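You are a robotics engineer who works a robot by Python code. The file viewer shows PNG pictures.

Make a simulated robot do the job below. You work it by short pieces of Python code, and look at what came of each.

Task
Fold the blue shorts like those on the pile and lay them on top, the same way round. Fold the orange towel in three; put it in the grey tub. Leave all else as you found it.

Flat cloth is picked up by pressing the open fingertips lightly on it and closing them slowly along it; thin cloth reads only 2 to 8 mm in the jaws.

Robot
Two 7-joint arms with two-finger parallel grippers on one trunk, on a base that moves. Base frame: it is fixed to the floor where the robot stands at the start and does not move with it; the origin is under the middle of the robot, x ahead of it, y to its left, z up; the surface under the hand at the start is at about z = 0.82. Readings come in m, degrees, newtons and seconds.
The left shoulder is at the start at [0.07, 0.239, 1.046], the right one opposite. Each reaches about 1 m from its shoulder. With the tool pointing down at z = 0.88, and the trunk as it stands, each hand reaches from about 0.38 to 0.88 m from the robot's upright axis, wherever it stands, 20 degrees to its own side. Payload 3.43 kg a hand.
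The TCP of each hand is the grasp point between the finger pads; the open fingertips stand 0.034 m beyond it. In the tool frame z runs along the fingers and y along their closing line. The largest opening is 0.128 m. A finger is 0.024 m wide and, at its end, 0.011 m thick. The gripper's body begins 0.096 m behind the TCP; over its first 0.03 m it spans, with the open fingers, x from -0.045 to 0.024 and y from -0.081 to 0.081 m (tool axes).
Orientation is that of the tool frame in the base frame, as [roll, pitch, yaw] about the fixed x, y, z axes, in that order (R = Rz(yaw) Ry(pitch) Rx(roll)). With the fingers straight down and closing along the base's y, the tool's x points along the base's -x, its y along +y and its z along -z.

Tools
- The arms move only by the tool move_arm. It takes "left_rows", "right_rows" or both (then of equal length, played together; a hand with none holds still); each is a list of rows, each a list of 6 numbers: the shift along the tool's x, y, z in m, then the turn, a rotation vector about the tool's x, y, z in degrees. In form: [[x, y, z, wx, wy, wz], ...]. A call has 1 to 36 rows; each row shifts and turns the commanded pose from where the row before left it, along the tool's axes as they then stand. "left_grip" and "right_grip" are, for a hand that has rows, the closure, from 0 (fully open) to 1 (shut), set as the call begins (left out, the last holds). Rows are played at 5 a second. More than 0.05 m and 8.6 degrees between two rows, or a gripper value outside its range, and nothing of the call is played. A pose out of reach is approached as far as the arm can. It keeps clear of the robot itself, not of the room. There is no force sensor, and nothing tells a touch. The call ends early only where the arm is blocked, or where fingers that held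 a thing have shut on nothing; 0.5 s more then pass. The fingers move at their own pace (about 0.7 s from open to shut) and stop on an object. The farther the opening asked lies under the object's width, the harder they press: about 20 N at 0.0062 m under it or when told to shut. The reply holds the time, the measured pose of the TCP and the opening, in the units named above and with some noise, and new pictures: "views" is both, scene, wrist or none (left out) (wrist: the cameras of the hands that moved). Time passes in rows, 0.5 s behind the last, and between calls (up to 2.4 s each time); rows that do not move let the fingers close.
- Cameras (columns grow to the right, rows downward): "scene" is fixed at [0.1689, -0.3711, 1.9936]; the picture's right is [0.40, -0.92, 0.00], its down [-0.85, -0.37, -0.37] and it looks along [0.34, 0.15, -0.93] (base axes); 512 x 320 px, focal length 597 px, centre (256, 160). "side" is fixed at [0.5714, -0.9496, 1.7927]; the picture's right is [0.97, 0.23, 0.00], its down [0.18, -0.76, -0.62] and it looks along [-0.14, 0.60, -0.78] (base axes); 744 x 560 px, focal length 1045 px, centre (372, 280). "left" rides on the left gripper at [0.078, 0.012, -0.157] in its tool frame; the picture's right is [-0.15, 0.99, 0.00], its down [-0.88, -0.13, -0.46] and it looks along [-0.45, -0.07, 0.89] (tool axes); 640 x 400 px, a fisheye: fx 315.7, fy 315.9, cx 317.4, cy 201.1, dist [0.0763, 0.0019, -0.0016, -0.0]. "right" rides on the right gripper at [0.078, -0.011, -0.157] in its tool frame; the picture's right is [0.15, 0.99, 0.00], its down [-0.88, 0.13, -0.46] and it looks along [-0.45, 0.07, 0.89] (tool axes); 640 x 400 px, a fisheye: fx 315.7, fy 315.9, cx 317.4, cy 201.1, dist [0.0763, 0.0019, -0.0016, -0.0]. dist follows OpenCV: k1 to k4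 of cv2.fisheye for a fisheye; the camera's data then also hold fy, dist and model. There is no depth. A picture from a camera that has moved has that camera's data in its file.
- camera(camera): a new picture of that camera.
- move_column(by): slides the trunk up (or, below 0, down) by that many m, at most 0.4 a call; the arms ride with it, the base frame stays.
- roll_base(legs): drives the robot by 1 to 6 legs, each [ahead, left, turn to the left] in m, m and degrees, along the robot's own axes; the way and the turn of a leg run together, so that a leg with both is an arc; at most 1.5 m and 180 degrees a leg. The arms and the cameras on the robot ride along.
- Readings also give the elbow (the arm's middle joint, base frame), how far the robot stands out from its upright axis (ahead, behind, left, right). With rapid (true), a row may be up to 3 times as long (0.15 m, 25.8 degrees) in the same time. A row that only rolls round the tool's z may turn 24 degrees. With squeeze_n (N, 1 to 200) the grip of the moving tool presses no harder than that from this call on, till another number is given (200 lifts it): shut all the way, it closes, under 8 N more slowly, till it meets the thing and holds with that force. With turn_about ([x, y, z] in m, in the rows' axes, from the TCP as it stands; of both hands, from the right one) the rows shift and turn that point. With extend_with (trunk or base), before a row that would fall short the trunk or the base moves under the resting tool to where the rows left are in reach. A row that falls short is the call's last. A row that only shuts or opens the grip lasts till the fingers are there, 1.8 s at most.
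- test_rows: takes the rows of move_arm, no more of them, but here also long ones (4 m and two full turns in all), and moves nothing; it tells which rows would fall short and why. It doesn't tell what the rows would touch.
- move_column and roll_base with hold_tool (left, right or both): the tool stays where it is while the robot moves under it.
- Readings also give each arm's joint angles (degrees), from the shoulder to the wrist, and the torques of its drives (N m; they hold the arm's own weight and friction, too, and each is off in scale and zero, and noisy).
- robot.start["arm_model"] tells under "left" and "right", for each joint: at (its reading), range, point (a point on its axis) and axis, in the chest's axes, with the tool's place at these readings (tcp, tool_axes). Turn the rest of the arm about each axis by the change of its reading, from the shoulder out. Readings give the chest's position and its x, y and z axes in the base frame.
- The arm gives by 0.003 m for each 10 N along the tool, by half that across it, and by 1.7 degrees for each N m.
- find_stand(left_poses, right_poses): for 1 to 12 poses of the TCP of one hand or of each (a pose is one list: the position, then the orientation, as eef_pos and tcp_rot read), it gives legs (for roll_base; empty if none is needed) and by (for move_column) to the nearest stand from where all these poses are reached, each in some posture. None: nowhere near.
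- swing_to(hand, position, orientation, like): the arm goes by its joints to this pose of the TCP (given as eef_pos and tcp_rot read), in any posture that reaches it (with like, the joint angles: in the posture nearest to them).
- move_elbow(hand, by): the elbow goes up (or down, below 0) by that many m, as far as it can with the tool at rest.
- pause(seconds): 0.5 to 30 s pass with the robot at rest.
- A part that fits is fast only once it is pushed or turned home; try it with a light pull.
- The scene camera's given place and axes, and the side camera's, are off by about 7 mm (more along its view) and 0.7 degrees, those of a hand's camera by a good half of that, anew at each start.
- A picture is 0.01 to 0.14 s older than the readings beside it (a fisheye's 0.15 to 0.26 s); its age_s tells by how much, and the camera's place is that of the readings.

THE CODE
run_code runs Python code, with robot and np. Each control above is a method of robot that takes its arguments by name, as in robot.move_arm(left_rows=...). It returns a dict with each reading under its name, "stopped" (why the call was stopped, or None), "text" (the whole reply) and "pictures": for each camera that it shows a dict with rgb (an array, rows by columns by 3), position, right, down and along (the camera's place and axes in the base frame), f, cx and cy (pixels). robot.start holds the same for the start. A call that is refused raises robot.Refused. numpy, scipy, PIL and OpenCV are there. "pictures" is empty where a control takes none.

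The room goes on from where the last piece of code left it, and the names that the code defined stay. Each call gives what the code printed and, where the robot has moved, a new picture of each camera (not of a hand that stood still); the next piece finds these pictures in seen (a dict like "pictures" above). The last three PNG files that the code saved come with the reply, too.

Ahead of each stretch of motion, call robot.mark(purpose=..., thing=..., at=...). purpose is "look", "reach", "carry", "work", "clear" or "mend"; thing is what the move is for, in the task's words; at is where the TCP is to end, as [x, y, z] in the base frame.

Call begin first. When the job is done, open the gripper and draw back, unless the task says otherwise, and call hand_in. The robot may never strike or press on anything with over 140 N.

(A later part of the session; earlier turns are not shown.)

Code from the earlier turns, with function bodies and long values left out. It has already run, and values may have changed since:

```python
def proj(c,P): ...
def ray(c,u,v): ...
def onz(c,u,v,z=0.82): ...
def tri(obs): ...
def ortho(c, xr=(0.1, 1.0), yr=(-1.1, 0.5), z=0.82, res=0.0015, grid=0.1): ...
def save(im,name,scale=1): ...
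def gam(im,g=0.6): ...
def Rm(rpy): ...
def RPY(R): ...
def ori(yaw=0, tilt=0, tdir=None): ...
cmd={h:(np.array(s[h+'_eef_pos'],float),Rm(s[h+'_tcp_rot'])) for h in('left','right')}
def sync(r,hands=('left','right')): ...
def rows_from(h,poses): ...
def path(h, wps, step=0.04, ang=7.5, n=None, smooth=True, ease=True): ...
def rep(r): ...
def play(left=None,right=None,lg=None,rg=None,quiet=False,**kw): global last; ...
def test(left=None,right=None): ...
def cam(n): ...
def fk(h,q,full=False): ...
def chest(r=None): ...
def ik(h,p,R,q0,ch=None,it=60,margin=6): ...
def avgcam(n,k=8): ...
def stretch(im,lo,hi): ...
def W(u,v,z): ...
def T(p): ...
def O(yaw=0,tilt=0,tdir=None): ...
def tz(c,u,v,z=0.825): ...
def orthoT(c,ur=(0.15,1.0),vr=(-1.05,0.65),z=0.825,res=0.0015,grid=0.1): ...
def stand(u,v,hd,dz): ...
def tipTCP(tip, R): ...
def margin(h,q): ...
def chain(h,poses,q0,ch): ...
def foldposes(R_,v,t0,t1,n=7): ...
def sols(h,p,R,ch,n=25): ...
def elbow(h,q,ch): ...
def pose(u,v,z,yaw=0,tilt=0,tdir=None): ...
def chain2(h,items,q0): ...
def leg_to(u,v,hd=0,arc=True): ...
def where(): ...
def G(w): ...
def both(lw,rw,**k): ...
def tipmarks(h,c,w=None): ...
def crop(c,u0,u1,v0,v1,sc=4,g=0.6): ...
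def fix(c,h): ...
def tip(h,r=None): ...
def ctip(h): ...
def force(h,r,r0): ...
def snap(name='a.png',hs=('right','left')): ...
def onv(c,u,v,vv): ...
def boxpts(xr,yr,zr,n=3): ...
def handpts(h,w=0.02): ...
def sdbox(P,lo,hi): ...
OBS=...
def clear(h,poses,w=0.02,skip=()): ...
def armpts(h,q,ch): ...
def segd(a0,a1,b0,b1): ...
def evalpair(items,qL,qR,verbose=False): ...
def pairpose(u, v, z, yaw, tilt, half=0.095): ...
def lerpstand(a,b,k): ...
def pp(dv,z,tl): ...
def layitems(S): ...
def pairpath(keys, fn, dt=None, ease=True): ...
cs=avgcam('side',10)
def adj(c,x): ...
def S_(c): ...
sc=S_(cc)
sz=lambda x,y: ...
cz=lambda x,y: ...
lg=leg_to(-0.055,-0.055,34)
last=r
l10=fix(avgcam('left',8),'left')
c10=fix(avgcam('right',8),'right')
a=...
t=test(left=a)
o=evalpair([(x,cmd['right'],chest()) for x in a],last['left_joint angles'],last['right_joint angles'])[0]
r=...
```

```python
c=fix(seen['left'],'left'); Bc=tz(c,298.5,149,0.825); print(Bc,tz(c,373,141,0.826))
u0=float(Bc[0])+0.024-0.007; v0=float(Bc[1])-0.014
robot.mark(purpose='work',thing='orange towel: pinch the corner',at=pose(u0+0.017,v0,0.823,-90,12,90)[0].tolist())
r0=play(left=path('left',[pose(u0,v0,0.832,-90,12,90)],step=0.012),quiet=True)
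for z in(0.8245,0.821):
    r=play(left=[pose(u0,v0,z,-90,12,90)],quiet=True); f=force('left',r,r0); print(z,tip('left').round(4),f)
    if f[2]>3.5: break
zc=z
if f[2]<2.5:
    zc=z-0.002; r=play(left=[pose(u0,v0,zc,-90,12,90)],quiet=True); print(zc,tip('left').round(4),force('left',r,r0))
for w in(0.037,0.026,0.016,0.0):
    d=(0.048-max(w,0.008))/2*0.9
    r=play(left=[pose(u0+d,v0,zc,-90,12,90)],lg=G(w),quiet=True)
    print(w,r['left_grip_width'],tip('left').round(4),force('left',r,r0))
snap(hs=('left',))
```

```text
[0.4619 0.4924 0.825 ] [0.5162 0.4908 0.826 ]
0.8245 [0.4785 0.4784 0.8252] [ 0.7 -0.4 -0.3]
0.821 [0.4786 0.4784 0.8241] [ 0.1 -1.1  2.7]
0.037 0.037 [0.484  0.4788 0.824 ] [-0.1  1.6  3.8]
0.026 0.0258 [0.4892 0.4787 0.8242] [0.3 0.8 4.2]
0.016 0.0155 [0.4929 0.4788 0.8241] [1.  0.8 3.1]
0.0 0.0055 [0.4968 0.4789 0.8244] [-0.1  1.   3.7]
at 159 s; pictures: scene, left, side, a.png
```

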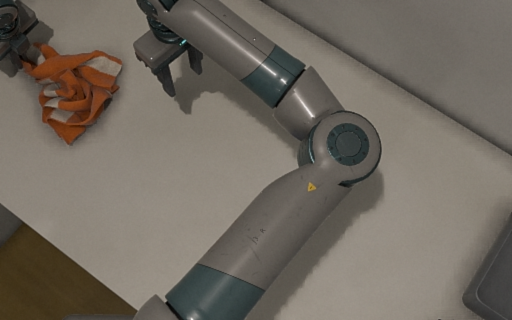

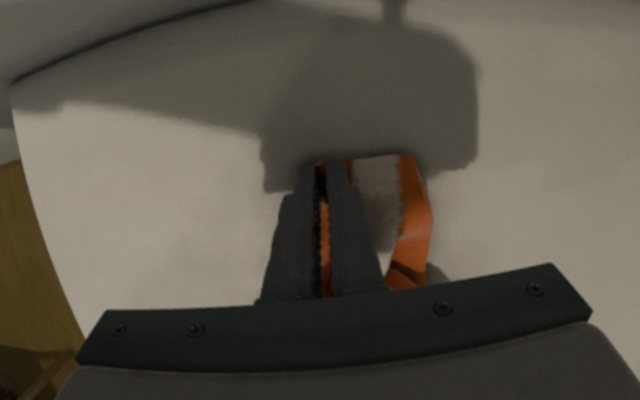

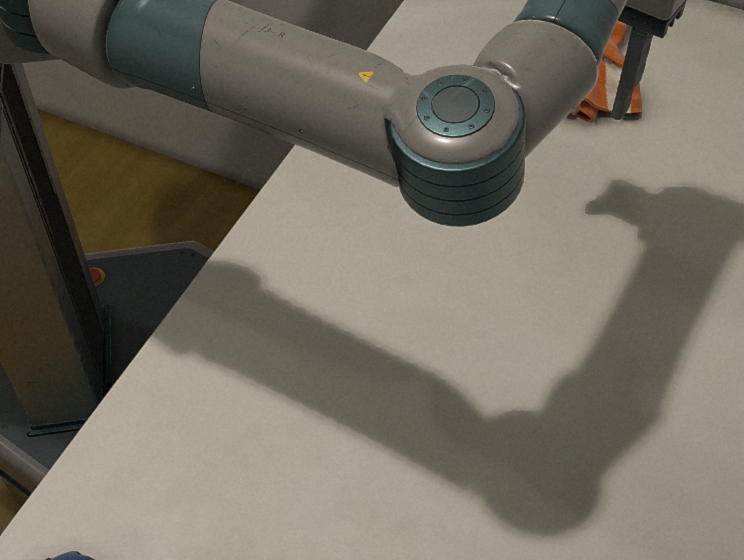

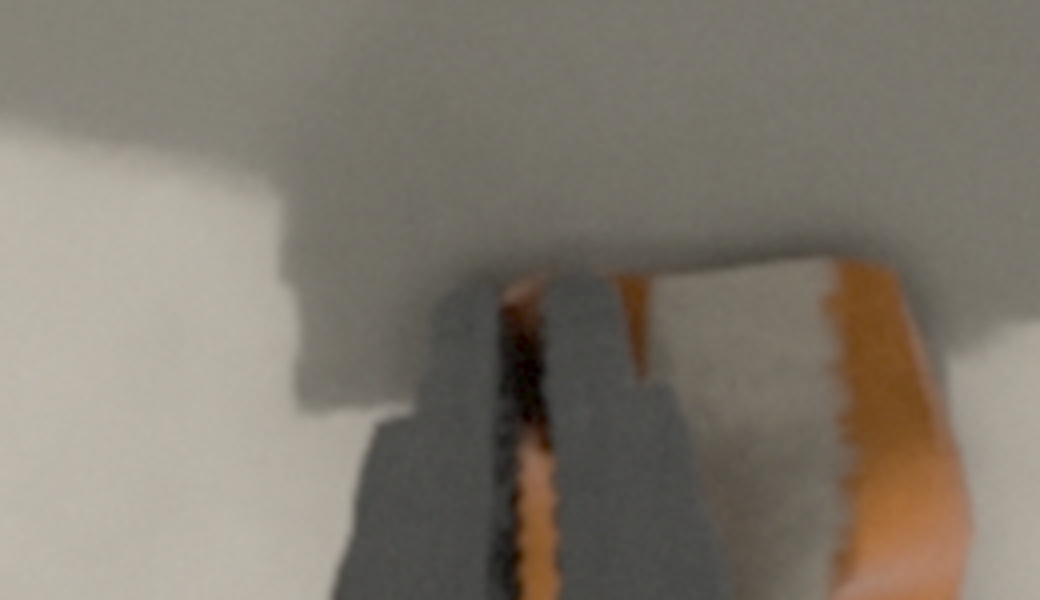

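```python
robot.mark(purpose='work',thing='orange towel: lift it by the corner to open it',at=pose(0.57,0.28,1.2,-90,15,0)[0].tolist())
a,b=both([pose(0.505,0.46,0.90,-90,10,90),pose(0.55,0.38,1.04,-90,6,45),pose(0.57,0.29,1.19,-90,15,0)],[pose(0.59,0.03,1.0,80,25,85),pose(0.56,0.0,0.97,80,52,80)],step=0.028,ang=6)
t=test(a,b); print(len(a),t,clear('left',a),clear('right',b,0.055))
o=evalpair([(x,y,chest()) for x,y in zip(a,b)],last['left_joint angles'],last['right_joint angles'])[0]; print(o)
if t.startswith('every') and o['wall']>0.10:
    r=play(a,b); where()
```

```text
16 every row is in reach {} {}
{'err': 0.0, 'm': 14.296, 'wall': 0.133, 'dd': 0.418, 'body': 0.527, 'ez': 1.181}
t 162.9 stopped None
left [0.6107, 0.1616, 1.223] [165.3, 0.2, 77.7] w 0.0048 q [109.3, 3.8, -84.3, 63.9, 98.0, -91.1, -63.1] elb [0.279, 0.361, 1.362] tq [30.97, 3.44, 8.16, -3.3, 0.2, -0.01, -0.45]
right [0.5363, -0.1466, 0.991] [179.8, 52.0, -112.6] w 0.055 q [62.1, 87.5, -75.8, 130.5, 81.9, -28.4, -2.3] elb [0.299, -0.608, 1.2] tq [8.79, 11.17, 8.98, 1.66, 0.0, 0.98, -0.04]
base [-0.071, -0.0413, 22.8] chest [-0.0629, -0.0407, 1.2164]
base T [-0.06  -0.056  0.   ] 35.3
left tip [0.5699 0.2899 1.1901] cmdtip [0.57 0.29 1.19] w 0.0048 elb [0.19 0.41 1.36]
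right tip [ 5.599e-01 -7.000e-04  9.701e-01] cmdtip [ 0.56 -0.    0.97] w 0.055 elb [ 0.42 -0.53  1.2 ]
at 163 s; pictures: scene, right, left, side
```

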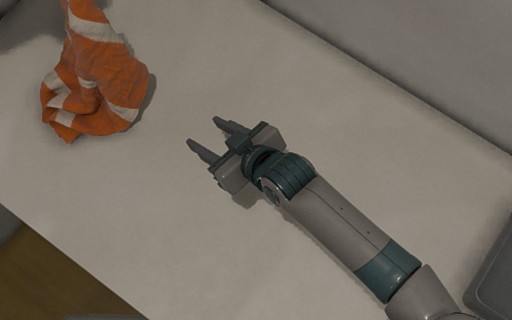

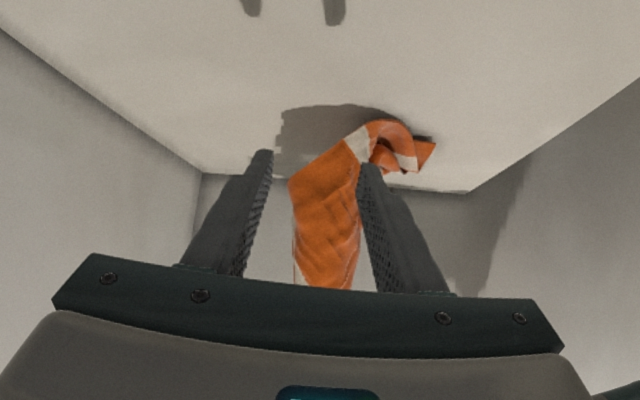

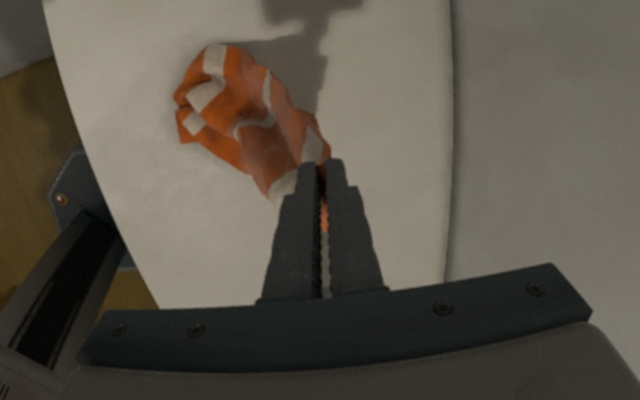

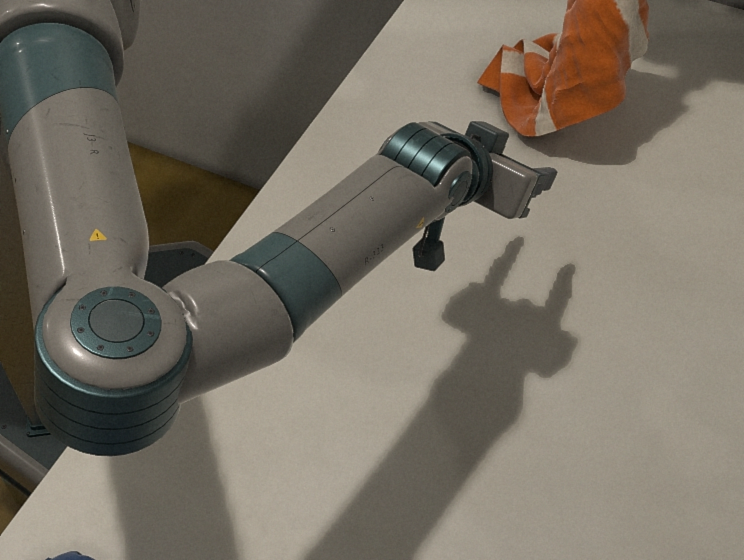

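```python
cs=avgcam('side',6); sc=S_(avgcam('scene',6)); cR=fix(avgcam('right',6),'right'); cL=fix(avgcam('left',6),'left')
save(np.hstack([crop(cs,465,665,0,150,4,0.6)[:600],crop(sc,25,175,0,150,4,0.6)]),'a.png')
save(crop(cR,260,460,100,300,5,0.6),'b.png'); save(crop(cL,160,360,30,230,5,0.55),'c.png')
```

```text
at 166 s; pictures: a.png, b.png, c.png
```

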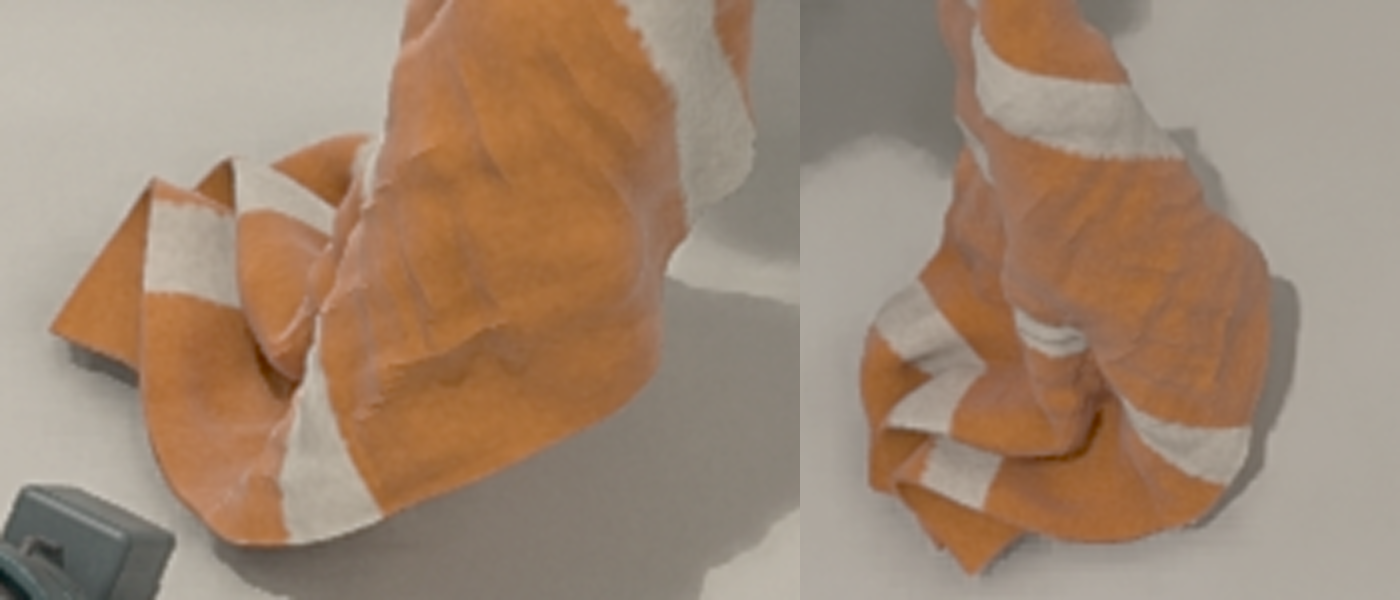

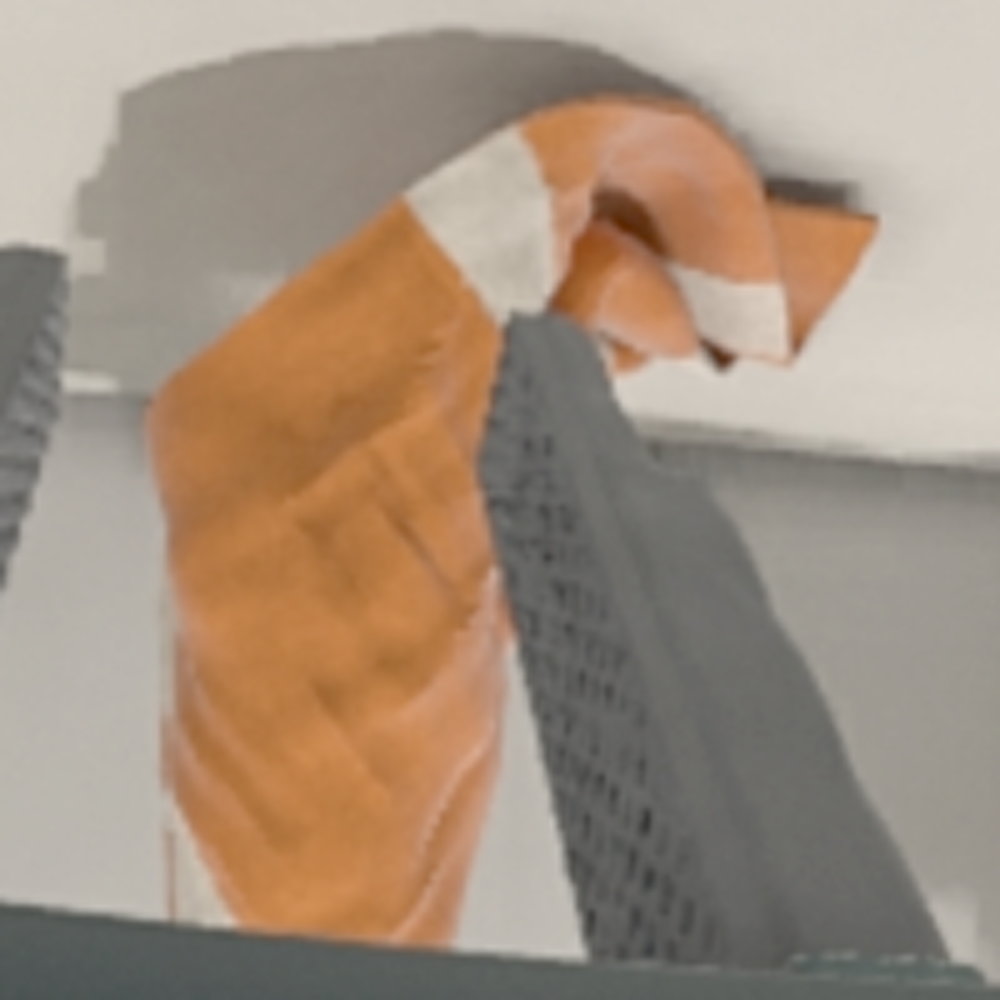

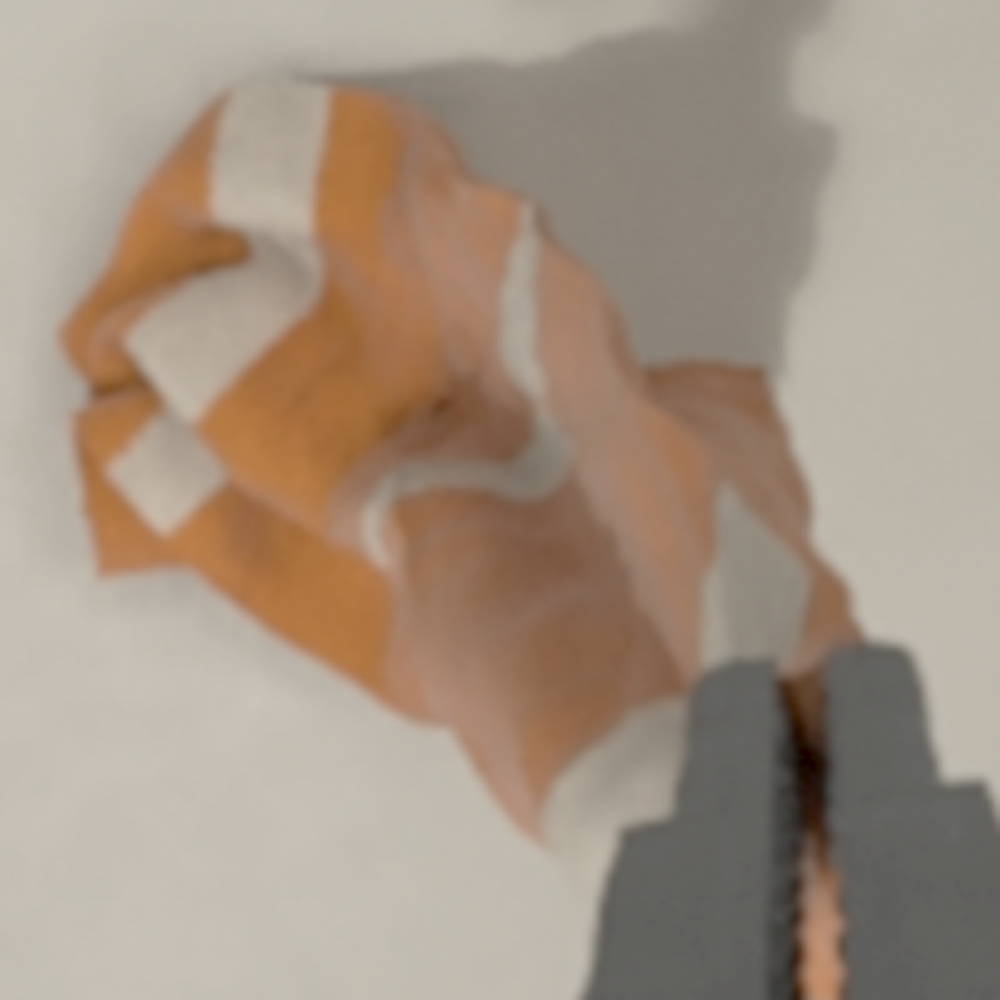

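```python
a,b=both([pose(0.53,0.31,1.30,-72,32,18),pose(0.49,0.345,1.41,-55,50,35)],[pose(0.56,-0.02,1.08,80,60,80)],step=0.03,ang=6)
t=test(a,b); print(len(a),t,clear('left',a),clear('right',b,0.055))
o=evalpair([(x,y,chest()) for x,y in zip(a,b)],last['left_joint angles'],last['right_joint angles'],True)[0]; print(o)
```

```text
9 every row is in reach {} {}
  L [111.   5. -84.  68.  97. -90. -58.] [0.18 0.42 1.37] R [ 62.  88. -75. 130.  84. -28.  -4.] [ 0.42 -0.53  1.2 ] 0.0 0.48 0.53
  L [113.   8. -84.  72.  95. -89. -52.] [0.17 0.43 1.39] R [ 63.  89. -75. 130.  86. -28.  -6.] [ 0.42 -0.53  1.21] 0.0 0.48 0.54
  L [115.  10. -84.  77.  94. -88. -45.] [0.15 0.44 1.4 ] R [ 64.  90. -74. 131.  89. -28.  -7.] [ 0.41 -0.54  1.21] 0.0 0.48 0.54
  L [118.  12. -84.  80.  92. -87. -39.] [0.14 0.45 1.42] R [ 65.  91. -73. 131.  92. -28.  -9.] [ 0.41 -0.54  1.21] 0.0 0.48 0.54
  L [120.  13. -84.  84.  89. -87. -32.] [0.12 0.45 1.43] R [ 65.  92. -73. 131.  95. -28. -11.] [ 0.4  -0.55  1.22] 0.0 0.48 0.53
  L [123.  14. -84.  86.  87. -88. -27.] [0.11 0.45 1.45] R [ 66.  93. -72. 131.  98. -28. -13.] [ 0.4  -0.55  1.22] 0.0 0.48 0.53
  L [126.  15. -85.  88.  84. -89. -23.] [0.09 0.44 1.47] R [ 67.  94. -71. 131. 100. -28. -14.] [ 0.39 -0.55  1.23] 0.0 0.48 0.52
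  L [128.  16. -86.  90.  82. -90. -19.] [0.08 0.44 1.48] R [ 68.  94. -71. 131. 103. -28. -16.] [ 0.39 -0.56  1.23] 0.0 0.48 0.51
  L [130.  16. -86.  90.  80. -91. -16.] [0.07 0.44 1.49] R [ 68.  95. -70. 131. 105. -29. -17.] [ 0.39 -0.56  1.23] 0.0 0.48 0.51
{'err': 0.0, 'm': 12.526, 'wall': 0.164, 'dd': 0.479, 'body': 0.51, 'ez': 1.202}
at 166 s; pictures: scene, side
```

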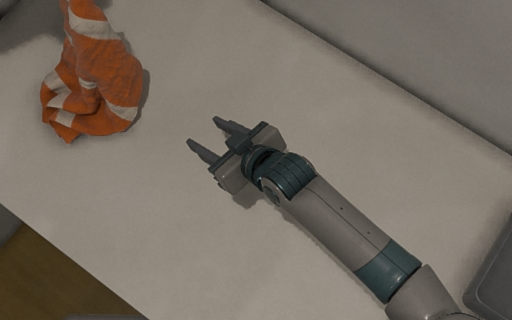

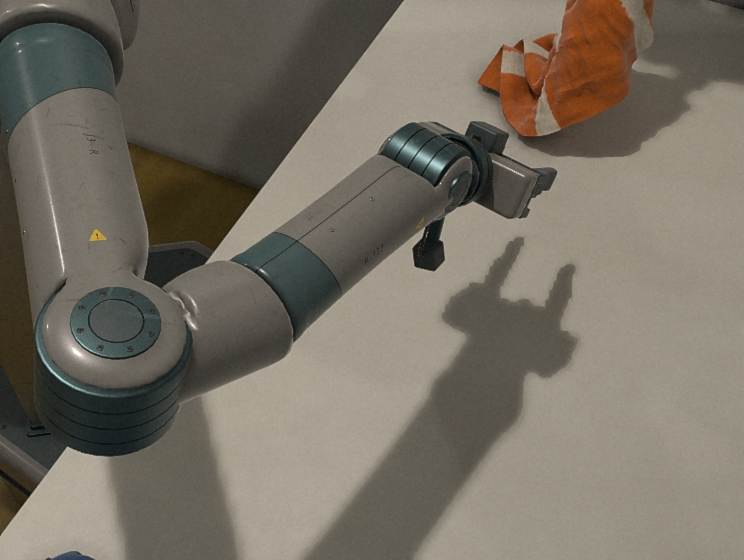

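```python
r=play(a,b,quiet=True)
r=robot.roll_base(legs=[leg_to(-0.06,-0.02,0)]); last=r; sync(r); where()
r=robot.pause(seconds=1.0); last=r
cs=avgcam('side',4); sc=S_(avgcam('scene',4)); cR=fix(avgcam('right',4),'right'); cL=fix(avgcam('left',4),'left')
```

```text
base T [-0.058 -0.018  0.   ] -0.5
left tip [ 0.6203 -0.0136  1.4101] cmdtip [ 0.6203 -0.0136  1.4101] w 0.0048 elb [0.34 0.31 1.49]
right tip [ 0.464  -0.3508  1.0797] cmdtip [ 0.464  -0.3508  1.0797] w 0.055 elb [ 0.   -0.69  1.23]
at 179 s; pictures: scene, right, left, side
```

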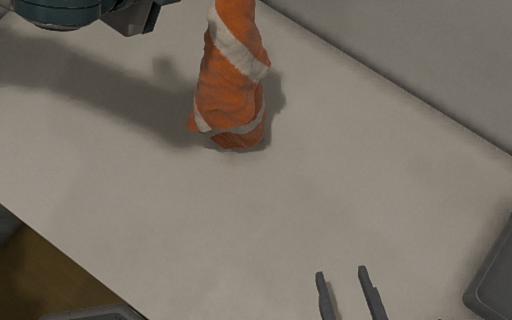

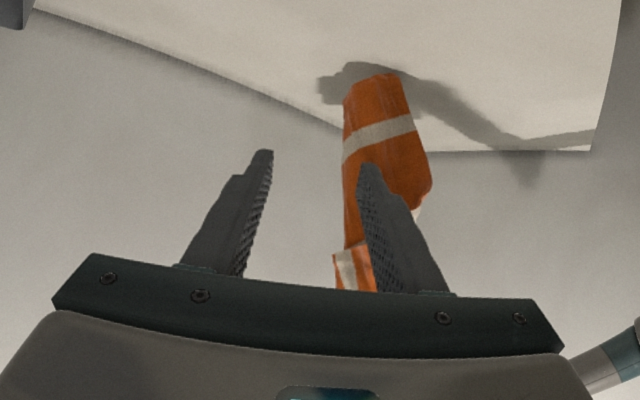

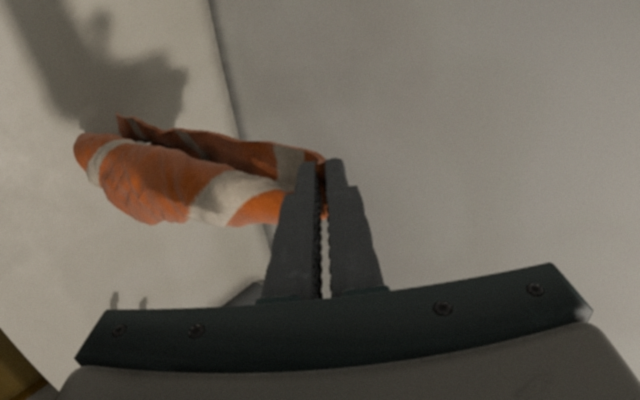

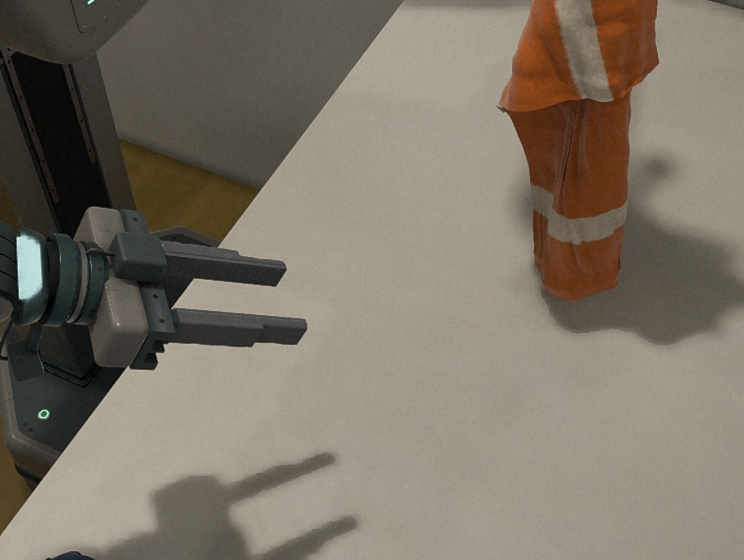

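```python
save(np.hstack([crop(cs,480,690,0,320,3,0.55),crop(sc,170,300,0,160,6,0.55)]),'a.png')
save(crop(cR,300,460,50,300,4,0.55),'b.png'); save(crop(cL,60,350,100,240,4,0.55),'c.png')
P,e=tri([(cs,659,63),(sc,271,66),(cR,332,251)]); print(T(P).round(3),e)
P,e=tri([(cs,659,63),(cR,332,251)]); print(T(P).round(3),e)
P,e=tri([(cs,612,100),(cR,352,250)]); print(T(P).round(3),e)
```

```text
[ 0.668 -0.059  1.171] [0.025782867645530075, 0.02180991417888729, 0.008272055547128305]
[ 0.681 -0.029  1.171] [0.0075002236733167915, 0.007500223673316718]
[ 0.64  -0.05   1.149] [0.010560834440551212, 0.0105608344405513]
at 179 s; pictures: a.png, b.png, c.png
```

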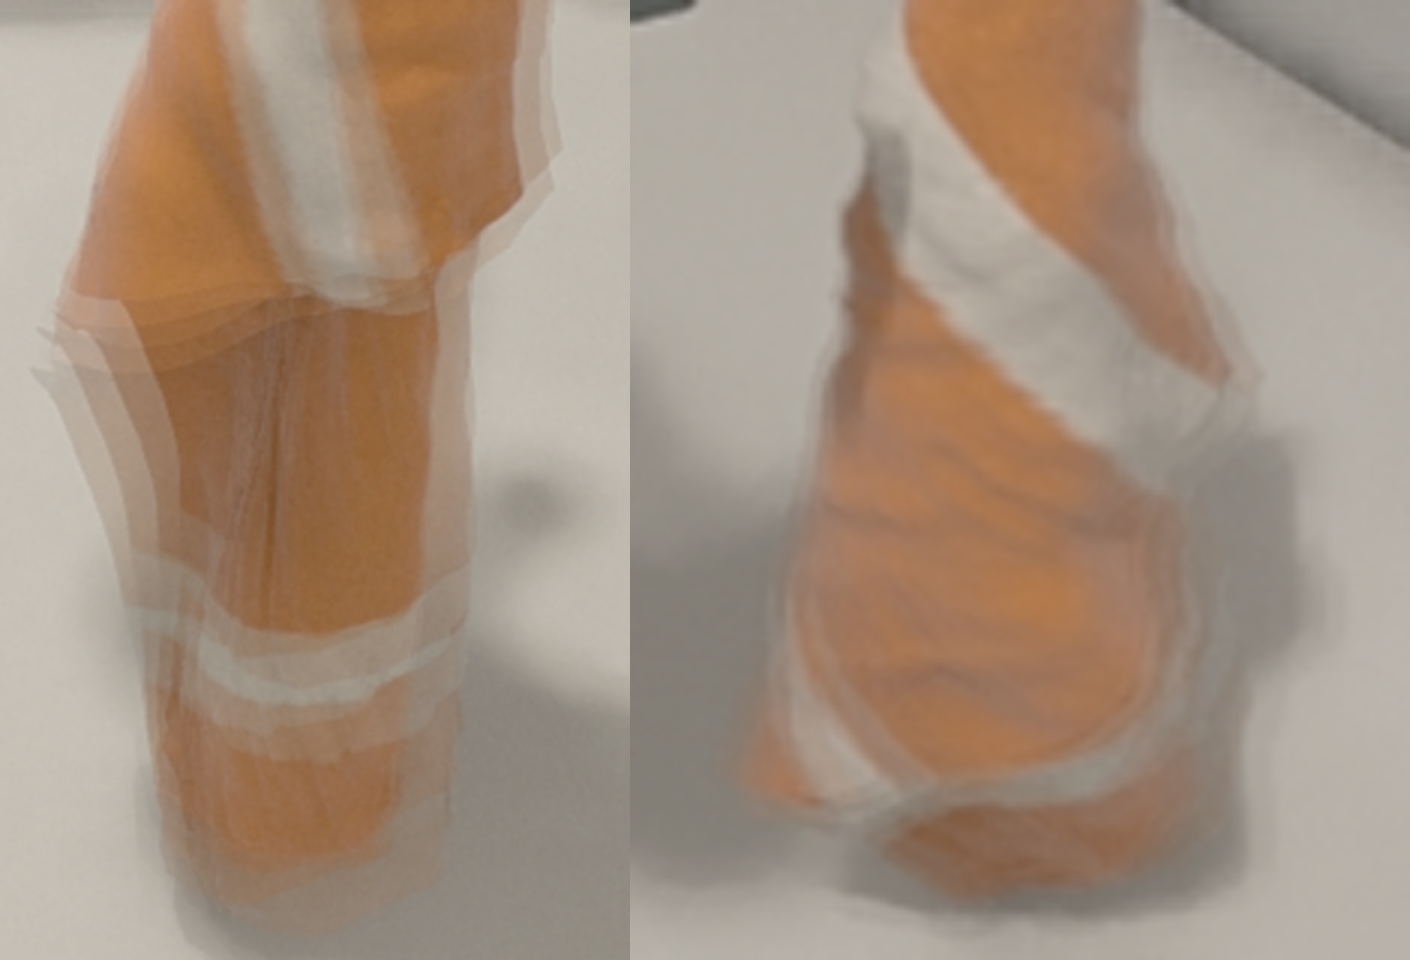

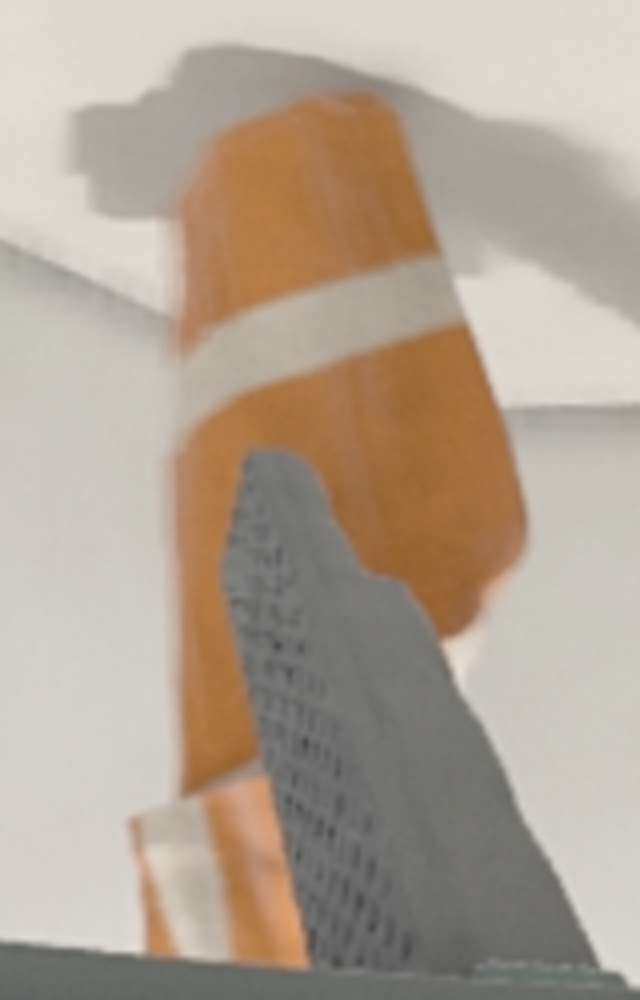

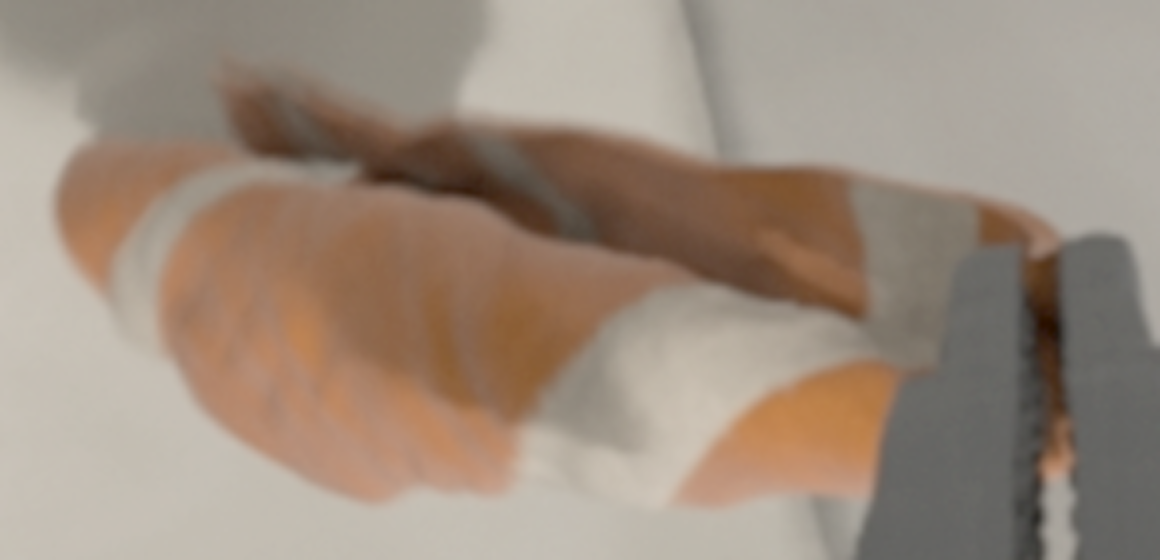

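```python
robot.mark(purpose='reach',thing='orange towel (second corner)',at=pose(0.60,-0.06,1.12,90,70,90)[0].tolist())
a,b=both([pose(0.62,0.0,1.405,-135,42,-45),pose(0.62,0.01,1.385,-172,38,-82),pose(0.62,0.01,1.345,-175,38,-85)],[pose(0.53,-0.30,1.11,65,64,65),pose(0.595,-0.21,1.15,90,70,90)],step=0.03,ang=5)
t=test(a,b); print(len(a),t)
o=evalpair([(x,y,chest()) for x,y in zip(a,b)],last['left_joint angles'],last['right_joint angles'])[0]; print(o)
if t.startswith('every') and o['wall']>0.10:
    r=play(a,b,None,G(0.06)); r=robot.pause(seconds=1.5); last=r; where()
    cs=cam('side'); sc=S_(cam('scene')); cR=fix(cam('right'),'right'); cL=fix(cam('left'),'left')
```

```text
18 every row is in reach
{'err': 0.0, 'm': 14.416, 'wall': 0.235, 'dd': 0.479, 'body': 0.516, 'ez': 1.156}
t 183.5 stopped None
left [0.6101, -0.1032, 1.3719] [142.1, -0.1, -7.3] w 0.0048 q [108.9, 23.1, -65.2, 66.1, 115.6, -93.4, -118.7] elb [0.463, 0.265, 1.361] tq [28.98, 1.19, 7.88, -1.67, 0.49, 0.45, -0.45]
right [0.5286, -0.3646, 1.1614] [180.0, 70.0, -102.6] w 0.0601 q [75.0, 52.8, -60.7, 84.5, 140.6, -71.0, -64.5] elb [0.152, -0.632, 1.159] tq [22.93, 5.83, 10.57, 1.69, 1.04, 0.55, 0.01]
base [-0.0605, -0.0048, -13.0] chest [-0.0543, -0.0076, 1.2163]
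base T [-0.058 -0.018  0.   ] -0.5
left tip [0.6203 0.0107 1.3451] cmdtip [0.62  0.01  1.345] w 0.0048 elb [0.39 0.36 1.36]
right tip [ 0.5949 -0.2099  1.1501] cmdtip [ 0.595 -0.21   1.15 ] w 0.0601 elb [ 0.29 -0.58  1.16]
at 185 s; pictures: scene, right, left, side
```

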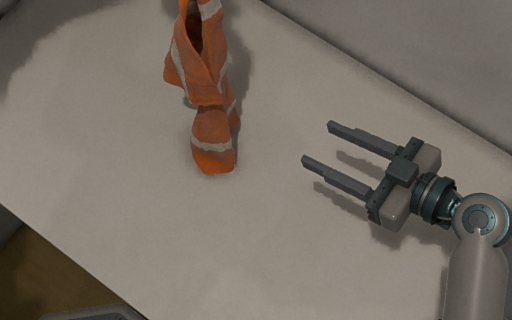

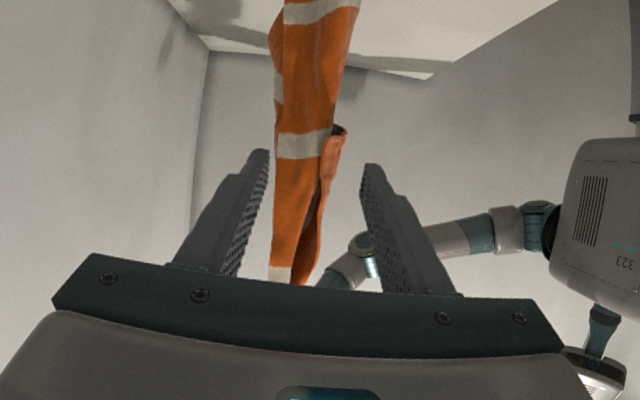

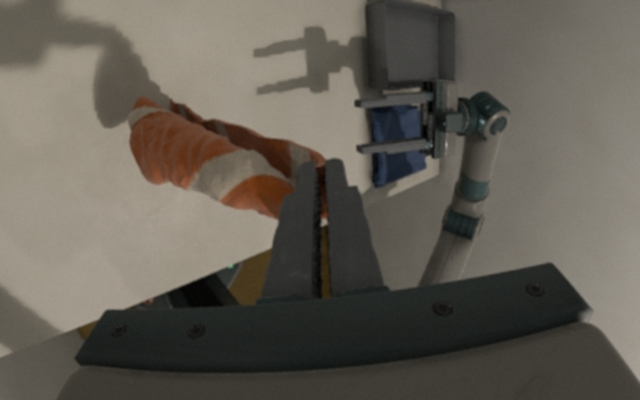

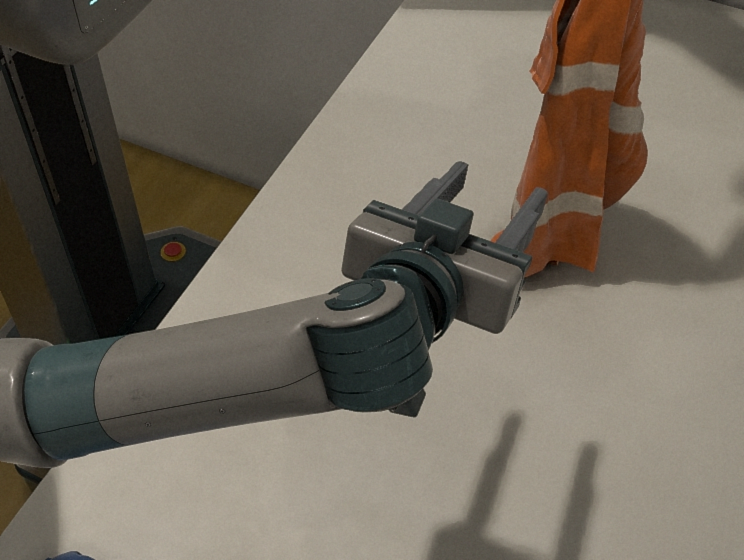

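```python
cs=avgcam('side',3); sc=S_(avgcam('scene',4)); cR=fix(avgcam('right',4),'right'); cL=fix(avgcam('left',3),'left')
save(np.hstack([crop(cs,510,660,0,160,5,0.55),crop(sc,150,250,0,100+14,7,0.55)[:798].repeat(1,0)[:798]][::1]) if False else crop(cs,510,660,0,160,6,0.55),'a.png')
save(crop(sc,150,260,0,130,8,0.55),'b.png'); save(crop(cR,240,400,90,300,5,0.55),'c.png')
```

```text
at 185 s; pictures: a.png, b.png, c.png
```

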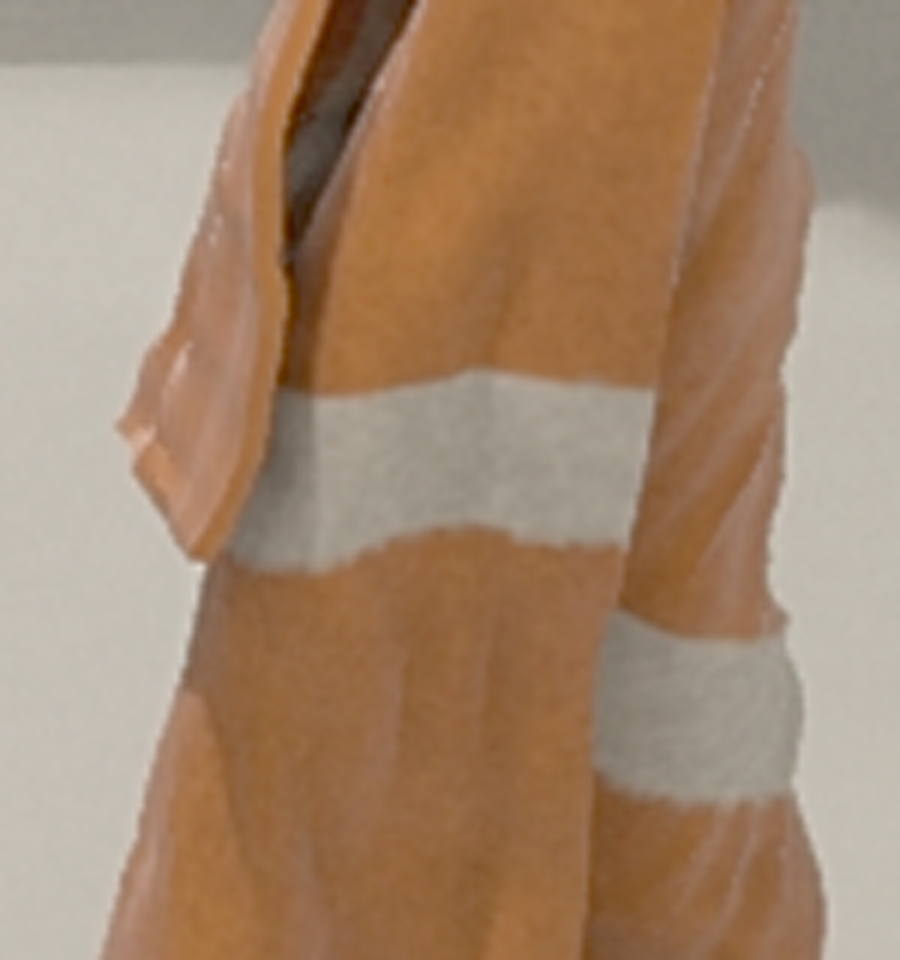

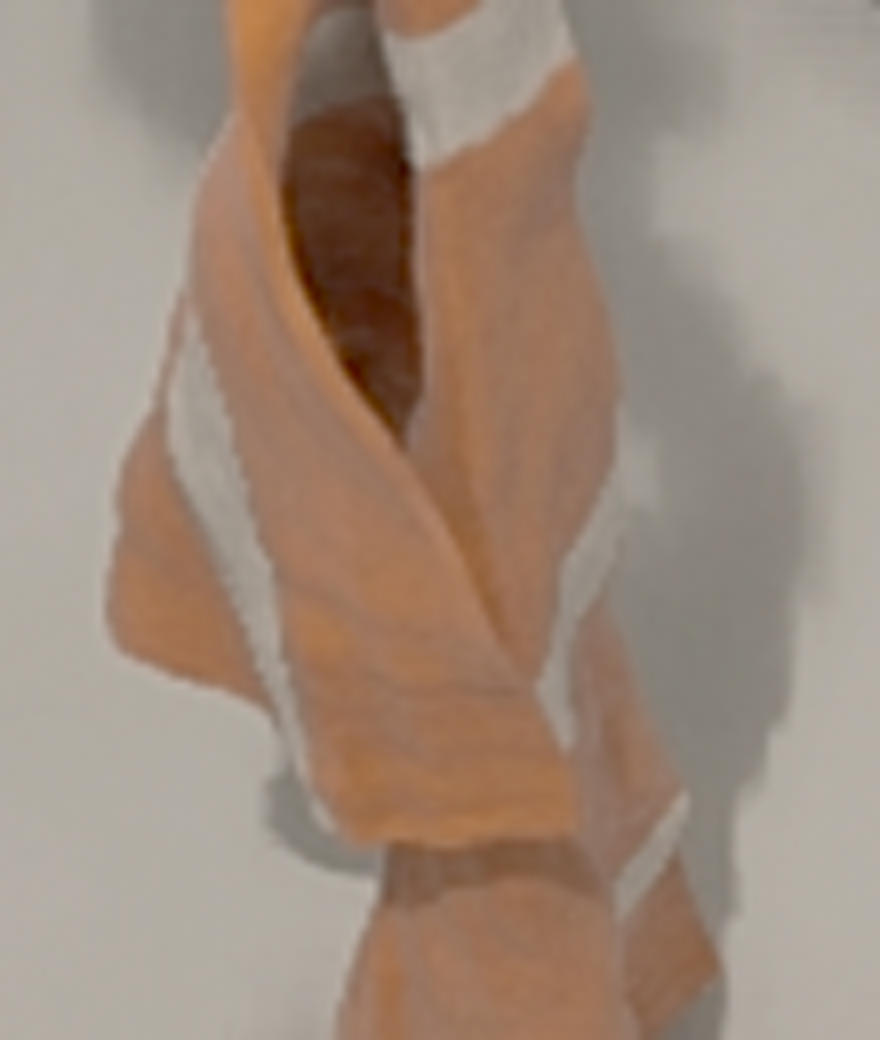

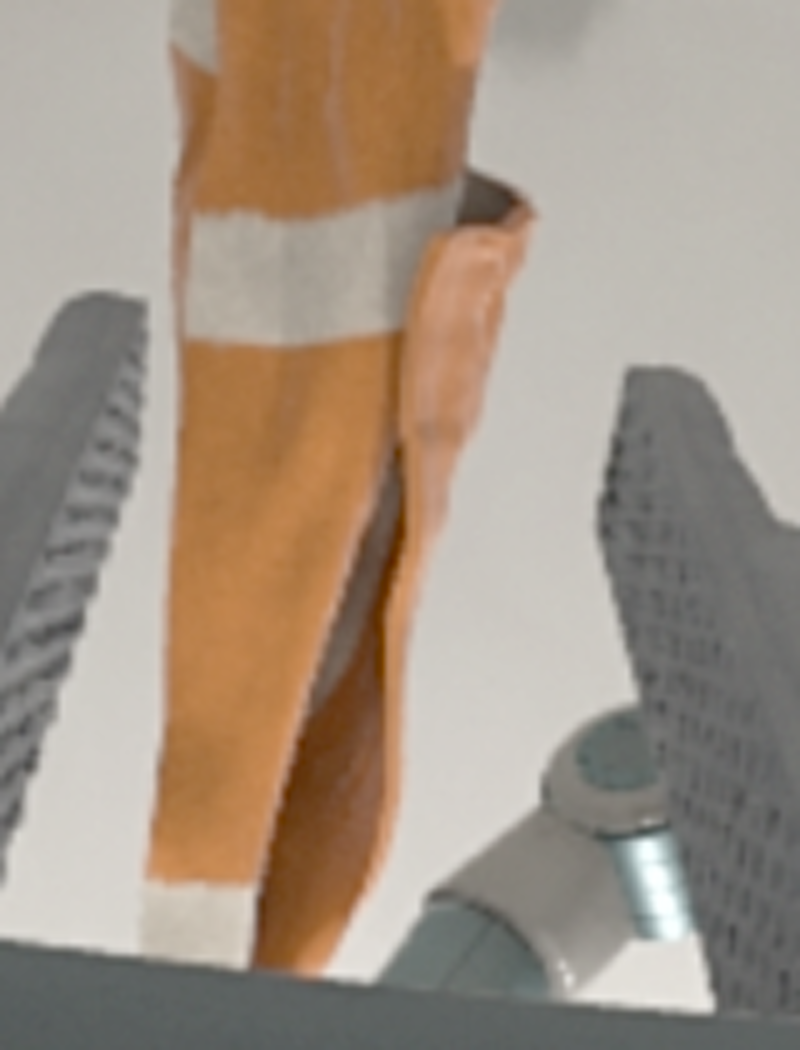

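```python
def t3(*o):
    P,e=tri(o); return T(P).round(3),np.round(e,4)
print('A',t3((cs,543,93),(sc,221.5,104),(cR,326,137)), t3((cs,543,93),(cR,326,137)),t3((sc,221.5,104),(cR,326,137)))
print('stripe end',t3((cs,532,77),(sc,193.5,104.5),(cR,342,139)))
print('short edge up',t3((cs,557,44),(sc,216.5,85.5),(cR,320,176)))
print('body stripe far edge',t3((cs,619,65),(cR,276.5,158)),t3((cs,614.5,91),(cR,277.5,132.5)))
print('body stripe near',t3((cs,562,66),(cR,316,157)),t3((cs,563,95),(cR,317,130)))
```

```text
A (array([ 0.577, -0.035,  1.11 ]), array([0.0007, 0.0009, 0.0006])) (array([ 0.578, -0.036,  1.11 ]), array([0.0003, 0.0003])) (array([ 0.577, -0.035,  1.11 ]), array([0.0006, 0.0006]))
stripe end (array([5.530e-01, 1.000e-03, 1.102e+00]), array([0.0072, 0.0044, 0.0049]))
short edge up (array([ 0.579, -0.024,  1.159]), array([0.0023, 0.0014, 0.002 ]))
body stripe far edge (array([ 0.637, -0.004,  1.143]), array([0.0016, 0.0016])) (array([ 0.639, -0.003,  1.11 ]), array([0.0007, 0.0007]))
body stripe near (array([ 0.586, -0.02 ,  1.135]), array([0.0014, 0.0014])) (array([ 0.591, -0.02 ,  1.101]), array([0.0028, 0.0028]))
at 185 s; pictures: none, as the robot has not moved
```

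```python
print(tz(sc,193.5,104.5,1.105),tz(sc,208,105,1.108))
A=np.array([0.577,-0.035,1.11]); hdg=118
fd=np.array([np.cos(np.radians(hdg)),np.sin(np.radians(hdg)),0]); nn=np.array([fd[1],-fd[0],0])
wA=0.036
def gp(depth,off=0.005,dz=0.018):
    p=A+fd*depth+nn*(off-wA/2)+[0,0,dz-depth*np.tan(np.radians(15))]
    return pose(*p,hdg,75,hdg)
b=path('right',[gp(-0.07),gp(-0.02)],step=0.025,ang=6)
t=test(right=b); print(len(b),t)
o=evalpair([(cmd['left'],y,chest()) for y in b],last['left_joint angles'],last['right_joint angles'])[0]; print(o)
if t.startswith('every'):
    r=play(right=b,rg=G(wA)); where()
    cR=fix(cam('right'),'right'); cs=cam('side'); sc=S_(cam('scene'))
    print('A px',proj(cR,W(*A)))
    save(np.hstack([crop(cR,230,400,50,250,4,0.55),crop(sc,160,290,30,190,5,0.55)]),'a.png')
```

```text
[0.5497 0.0036 1.105 ] [ 0.5621 -0.0175  1.108 ]
7 every row is in reach
{'err': 0.0, 'm': 16.189, 'wall': 0.252, 'dd': 0.479, 'body': 0.587, 'ez': 1.127}
t 188.1 stopped None
left [0.611, -0.1023, 1.3716] [142.1, -0.1, -7.3] w 0.0048 q [108.8, 23.2, -65.2, 66.3, 115.6, -93.4, -118.7] elb [0.463, 0.266, 1.361] tq [29.4, 1.47, 7.84, -0.71, 0.53, 0.5, -0.49]
right [0.5574, -0.2143, 1.1424] [-179.9, 75.0, -74.6] w 0.0359 q [76.9, 28.4, -63.6, 65.6, 145.1, -89.4, -76.8] elb [0.29, -0.513, 1.143] tq [27.88, 2.45, 9.28, 2.43, 1.05, 0.22, -0.09]
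base [-0.0605, -0.0048, -13.0] chest [-0.0537, -0.007, 1.2174]
base T [-0.058 -0.018  0.   ] -0.5
left tip [0.6206 0.0116 1.3448] cmdtip [0.62  0.01  1.345] w 0.0048 elb [0.39 0.36 1.36]
right tip [ 0.5753 -0.0595  1.1336] cmdtip [ 0.5749 -0.0588  1.1334] w 0.0359 elb [ 0.39 -0.44  1.14]
A px [299.07733643 134.86130364]
at 188 s; pictures: scene, right, side, a.png
```

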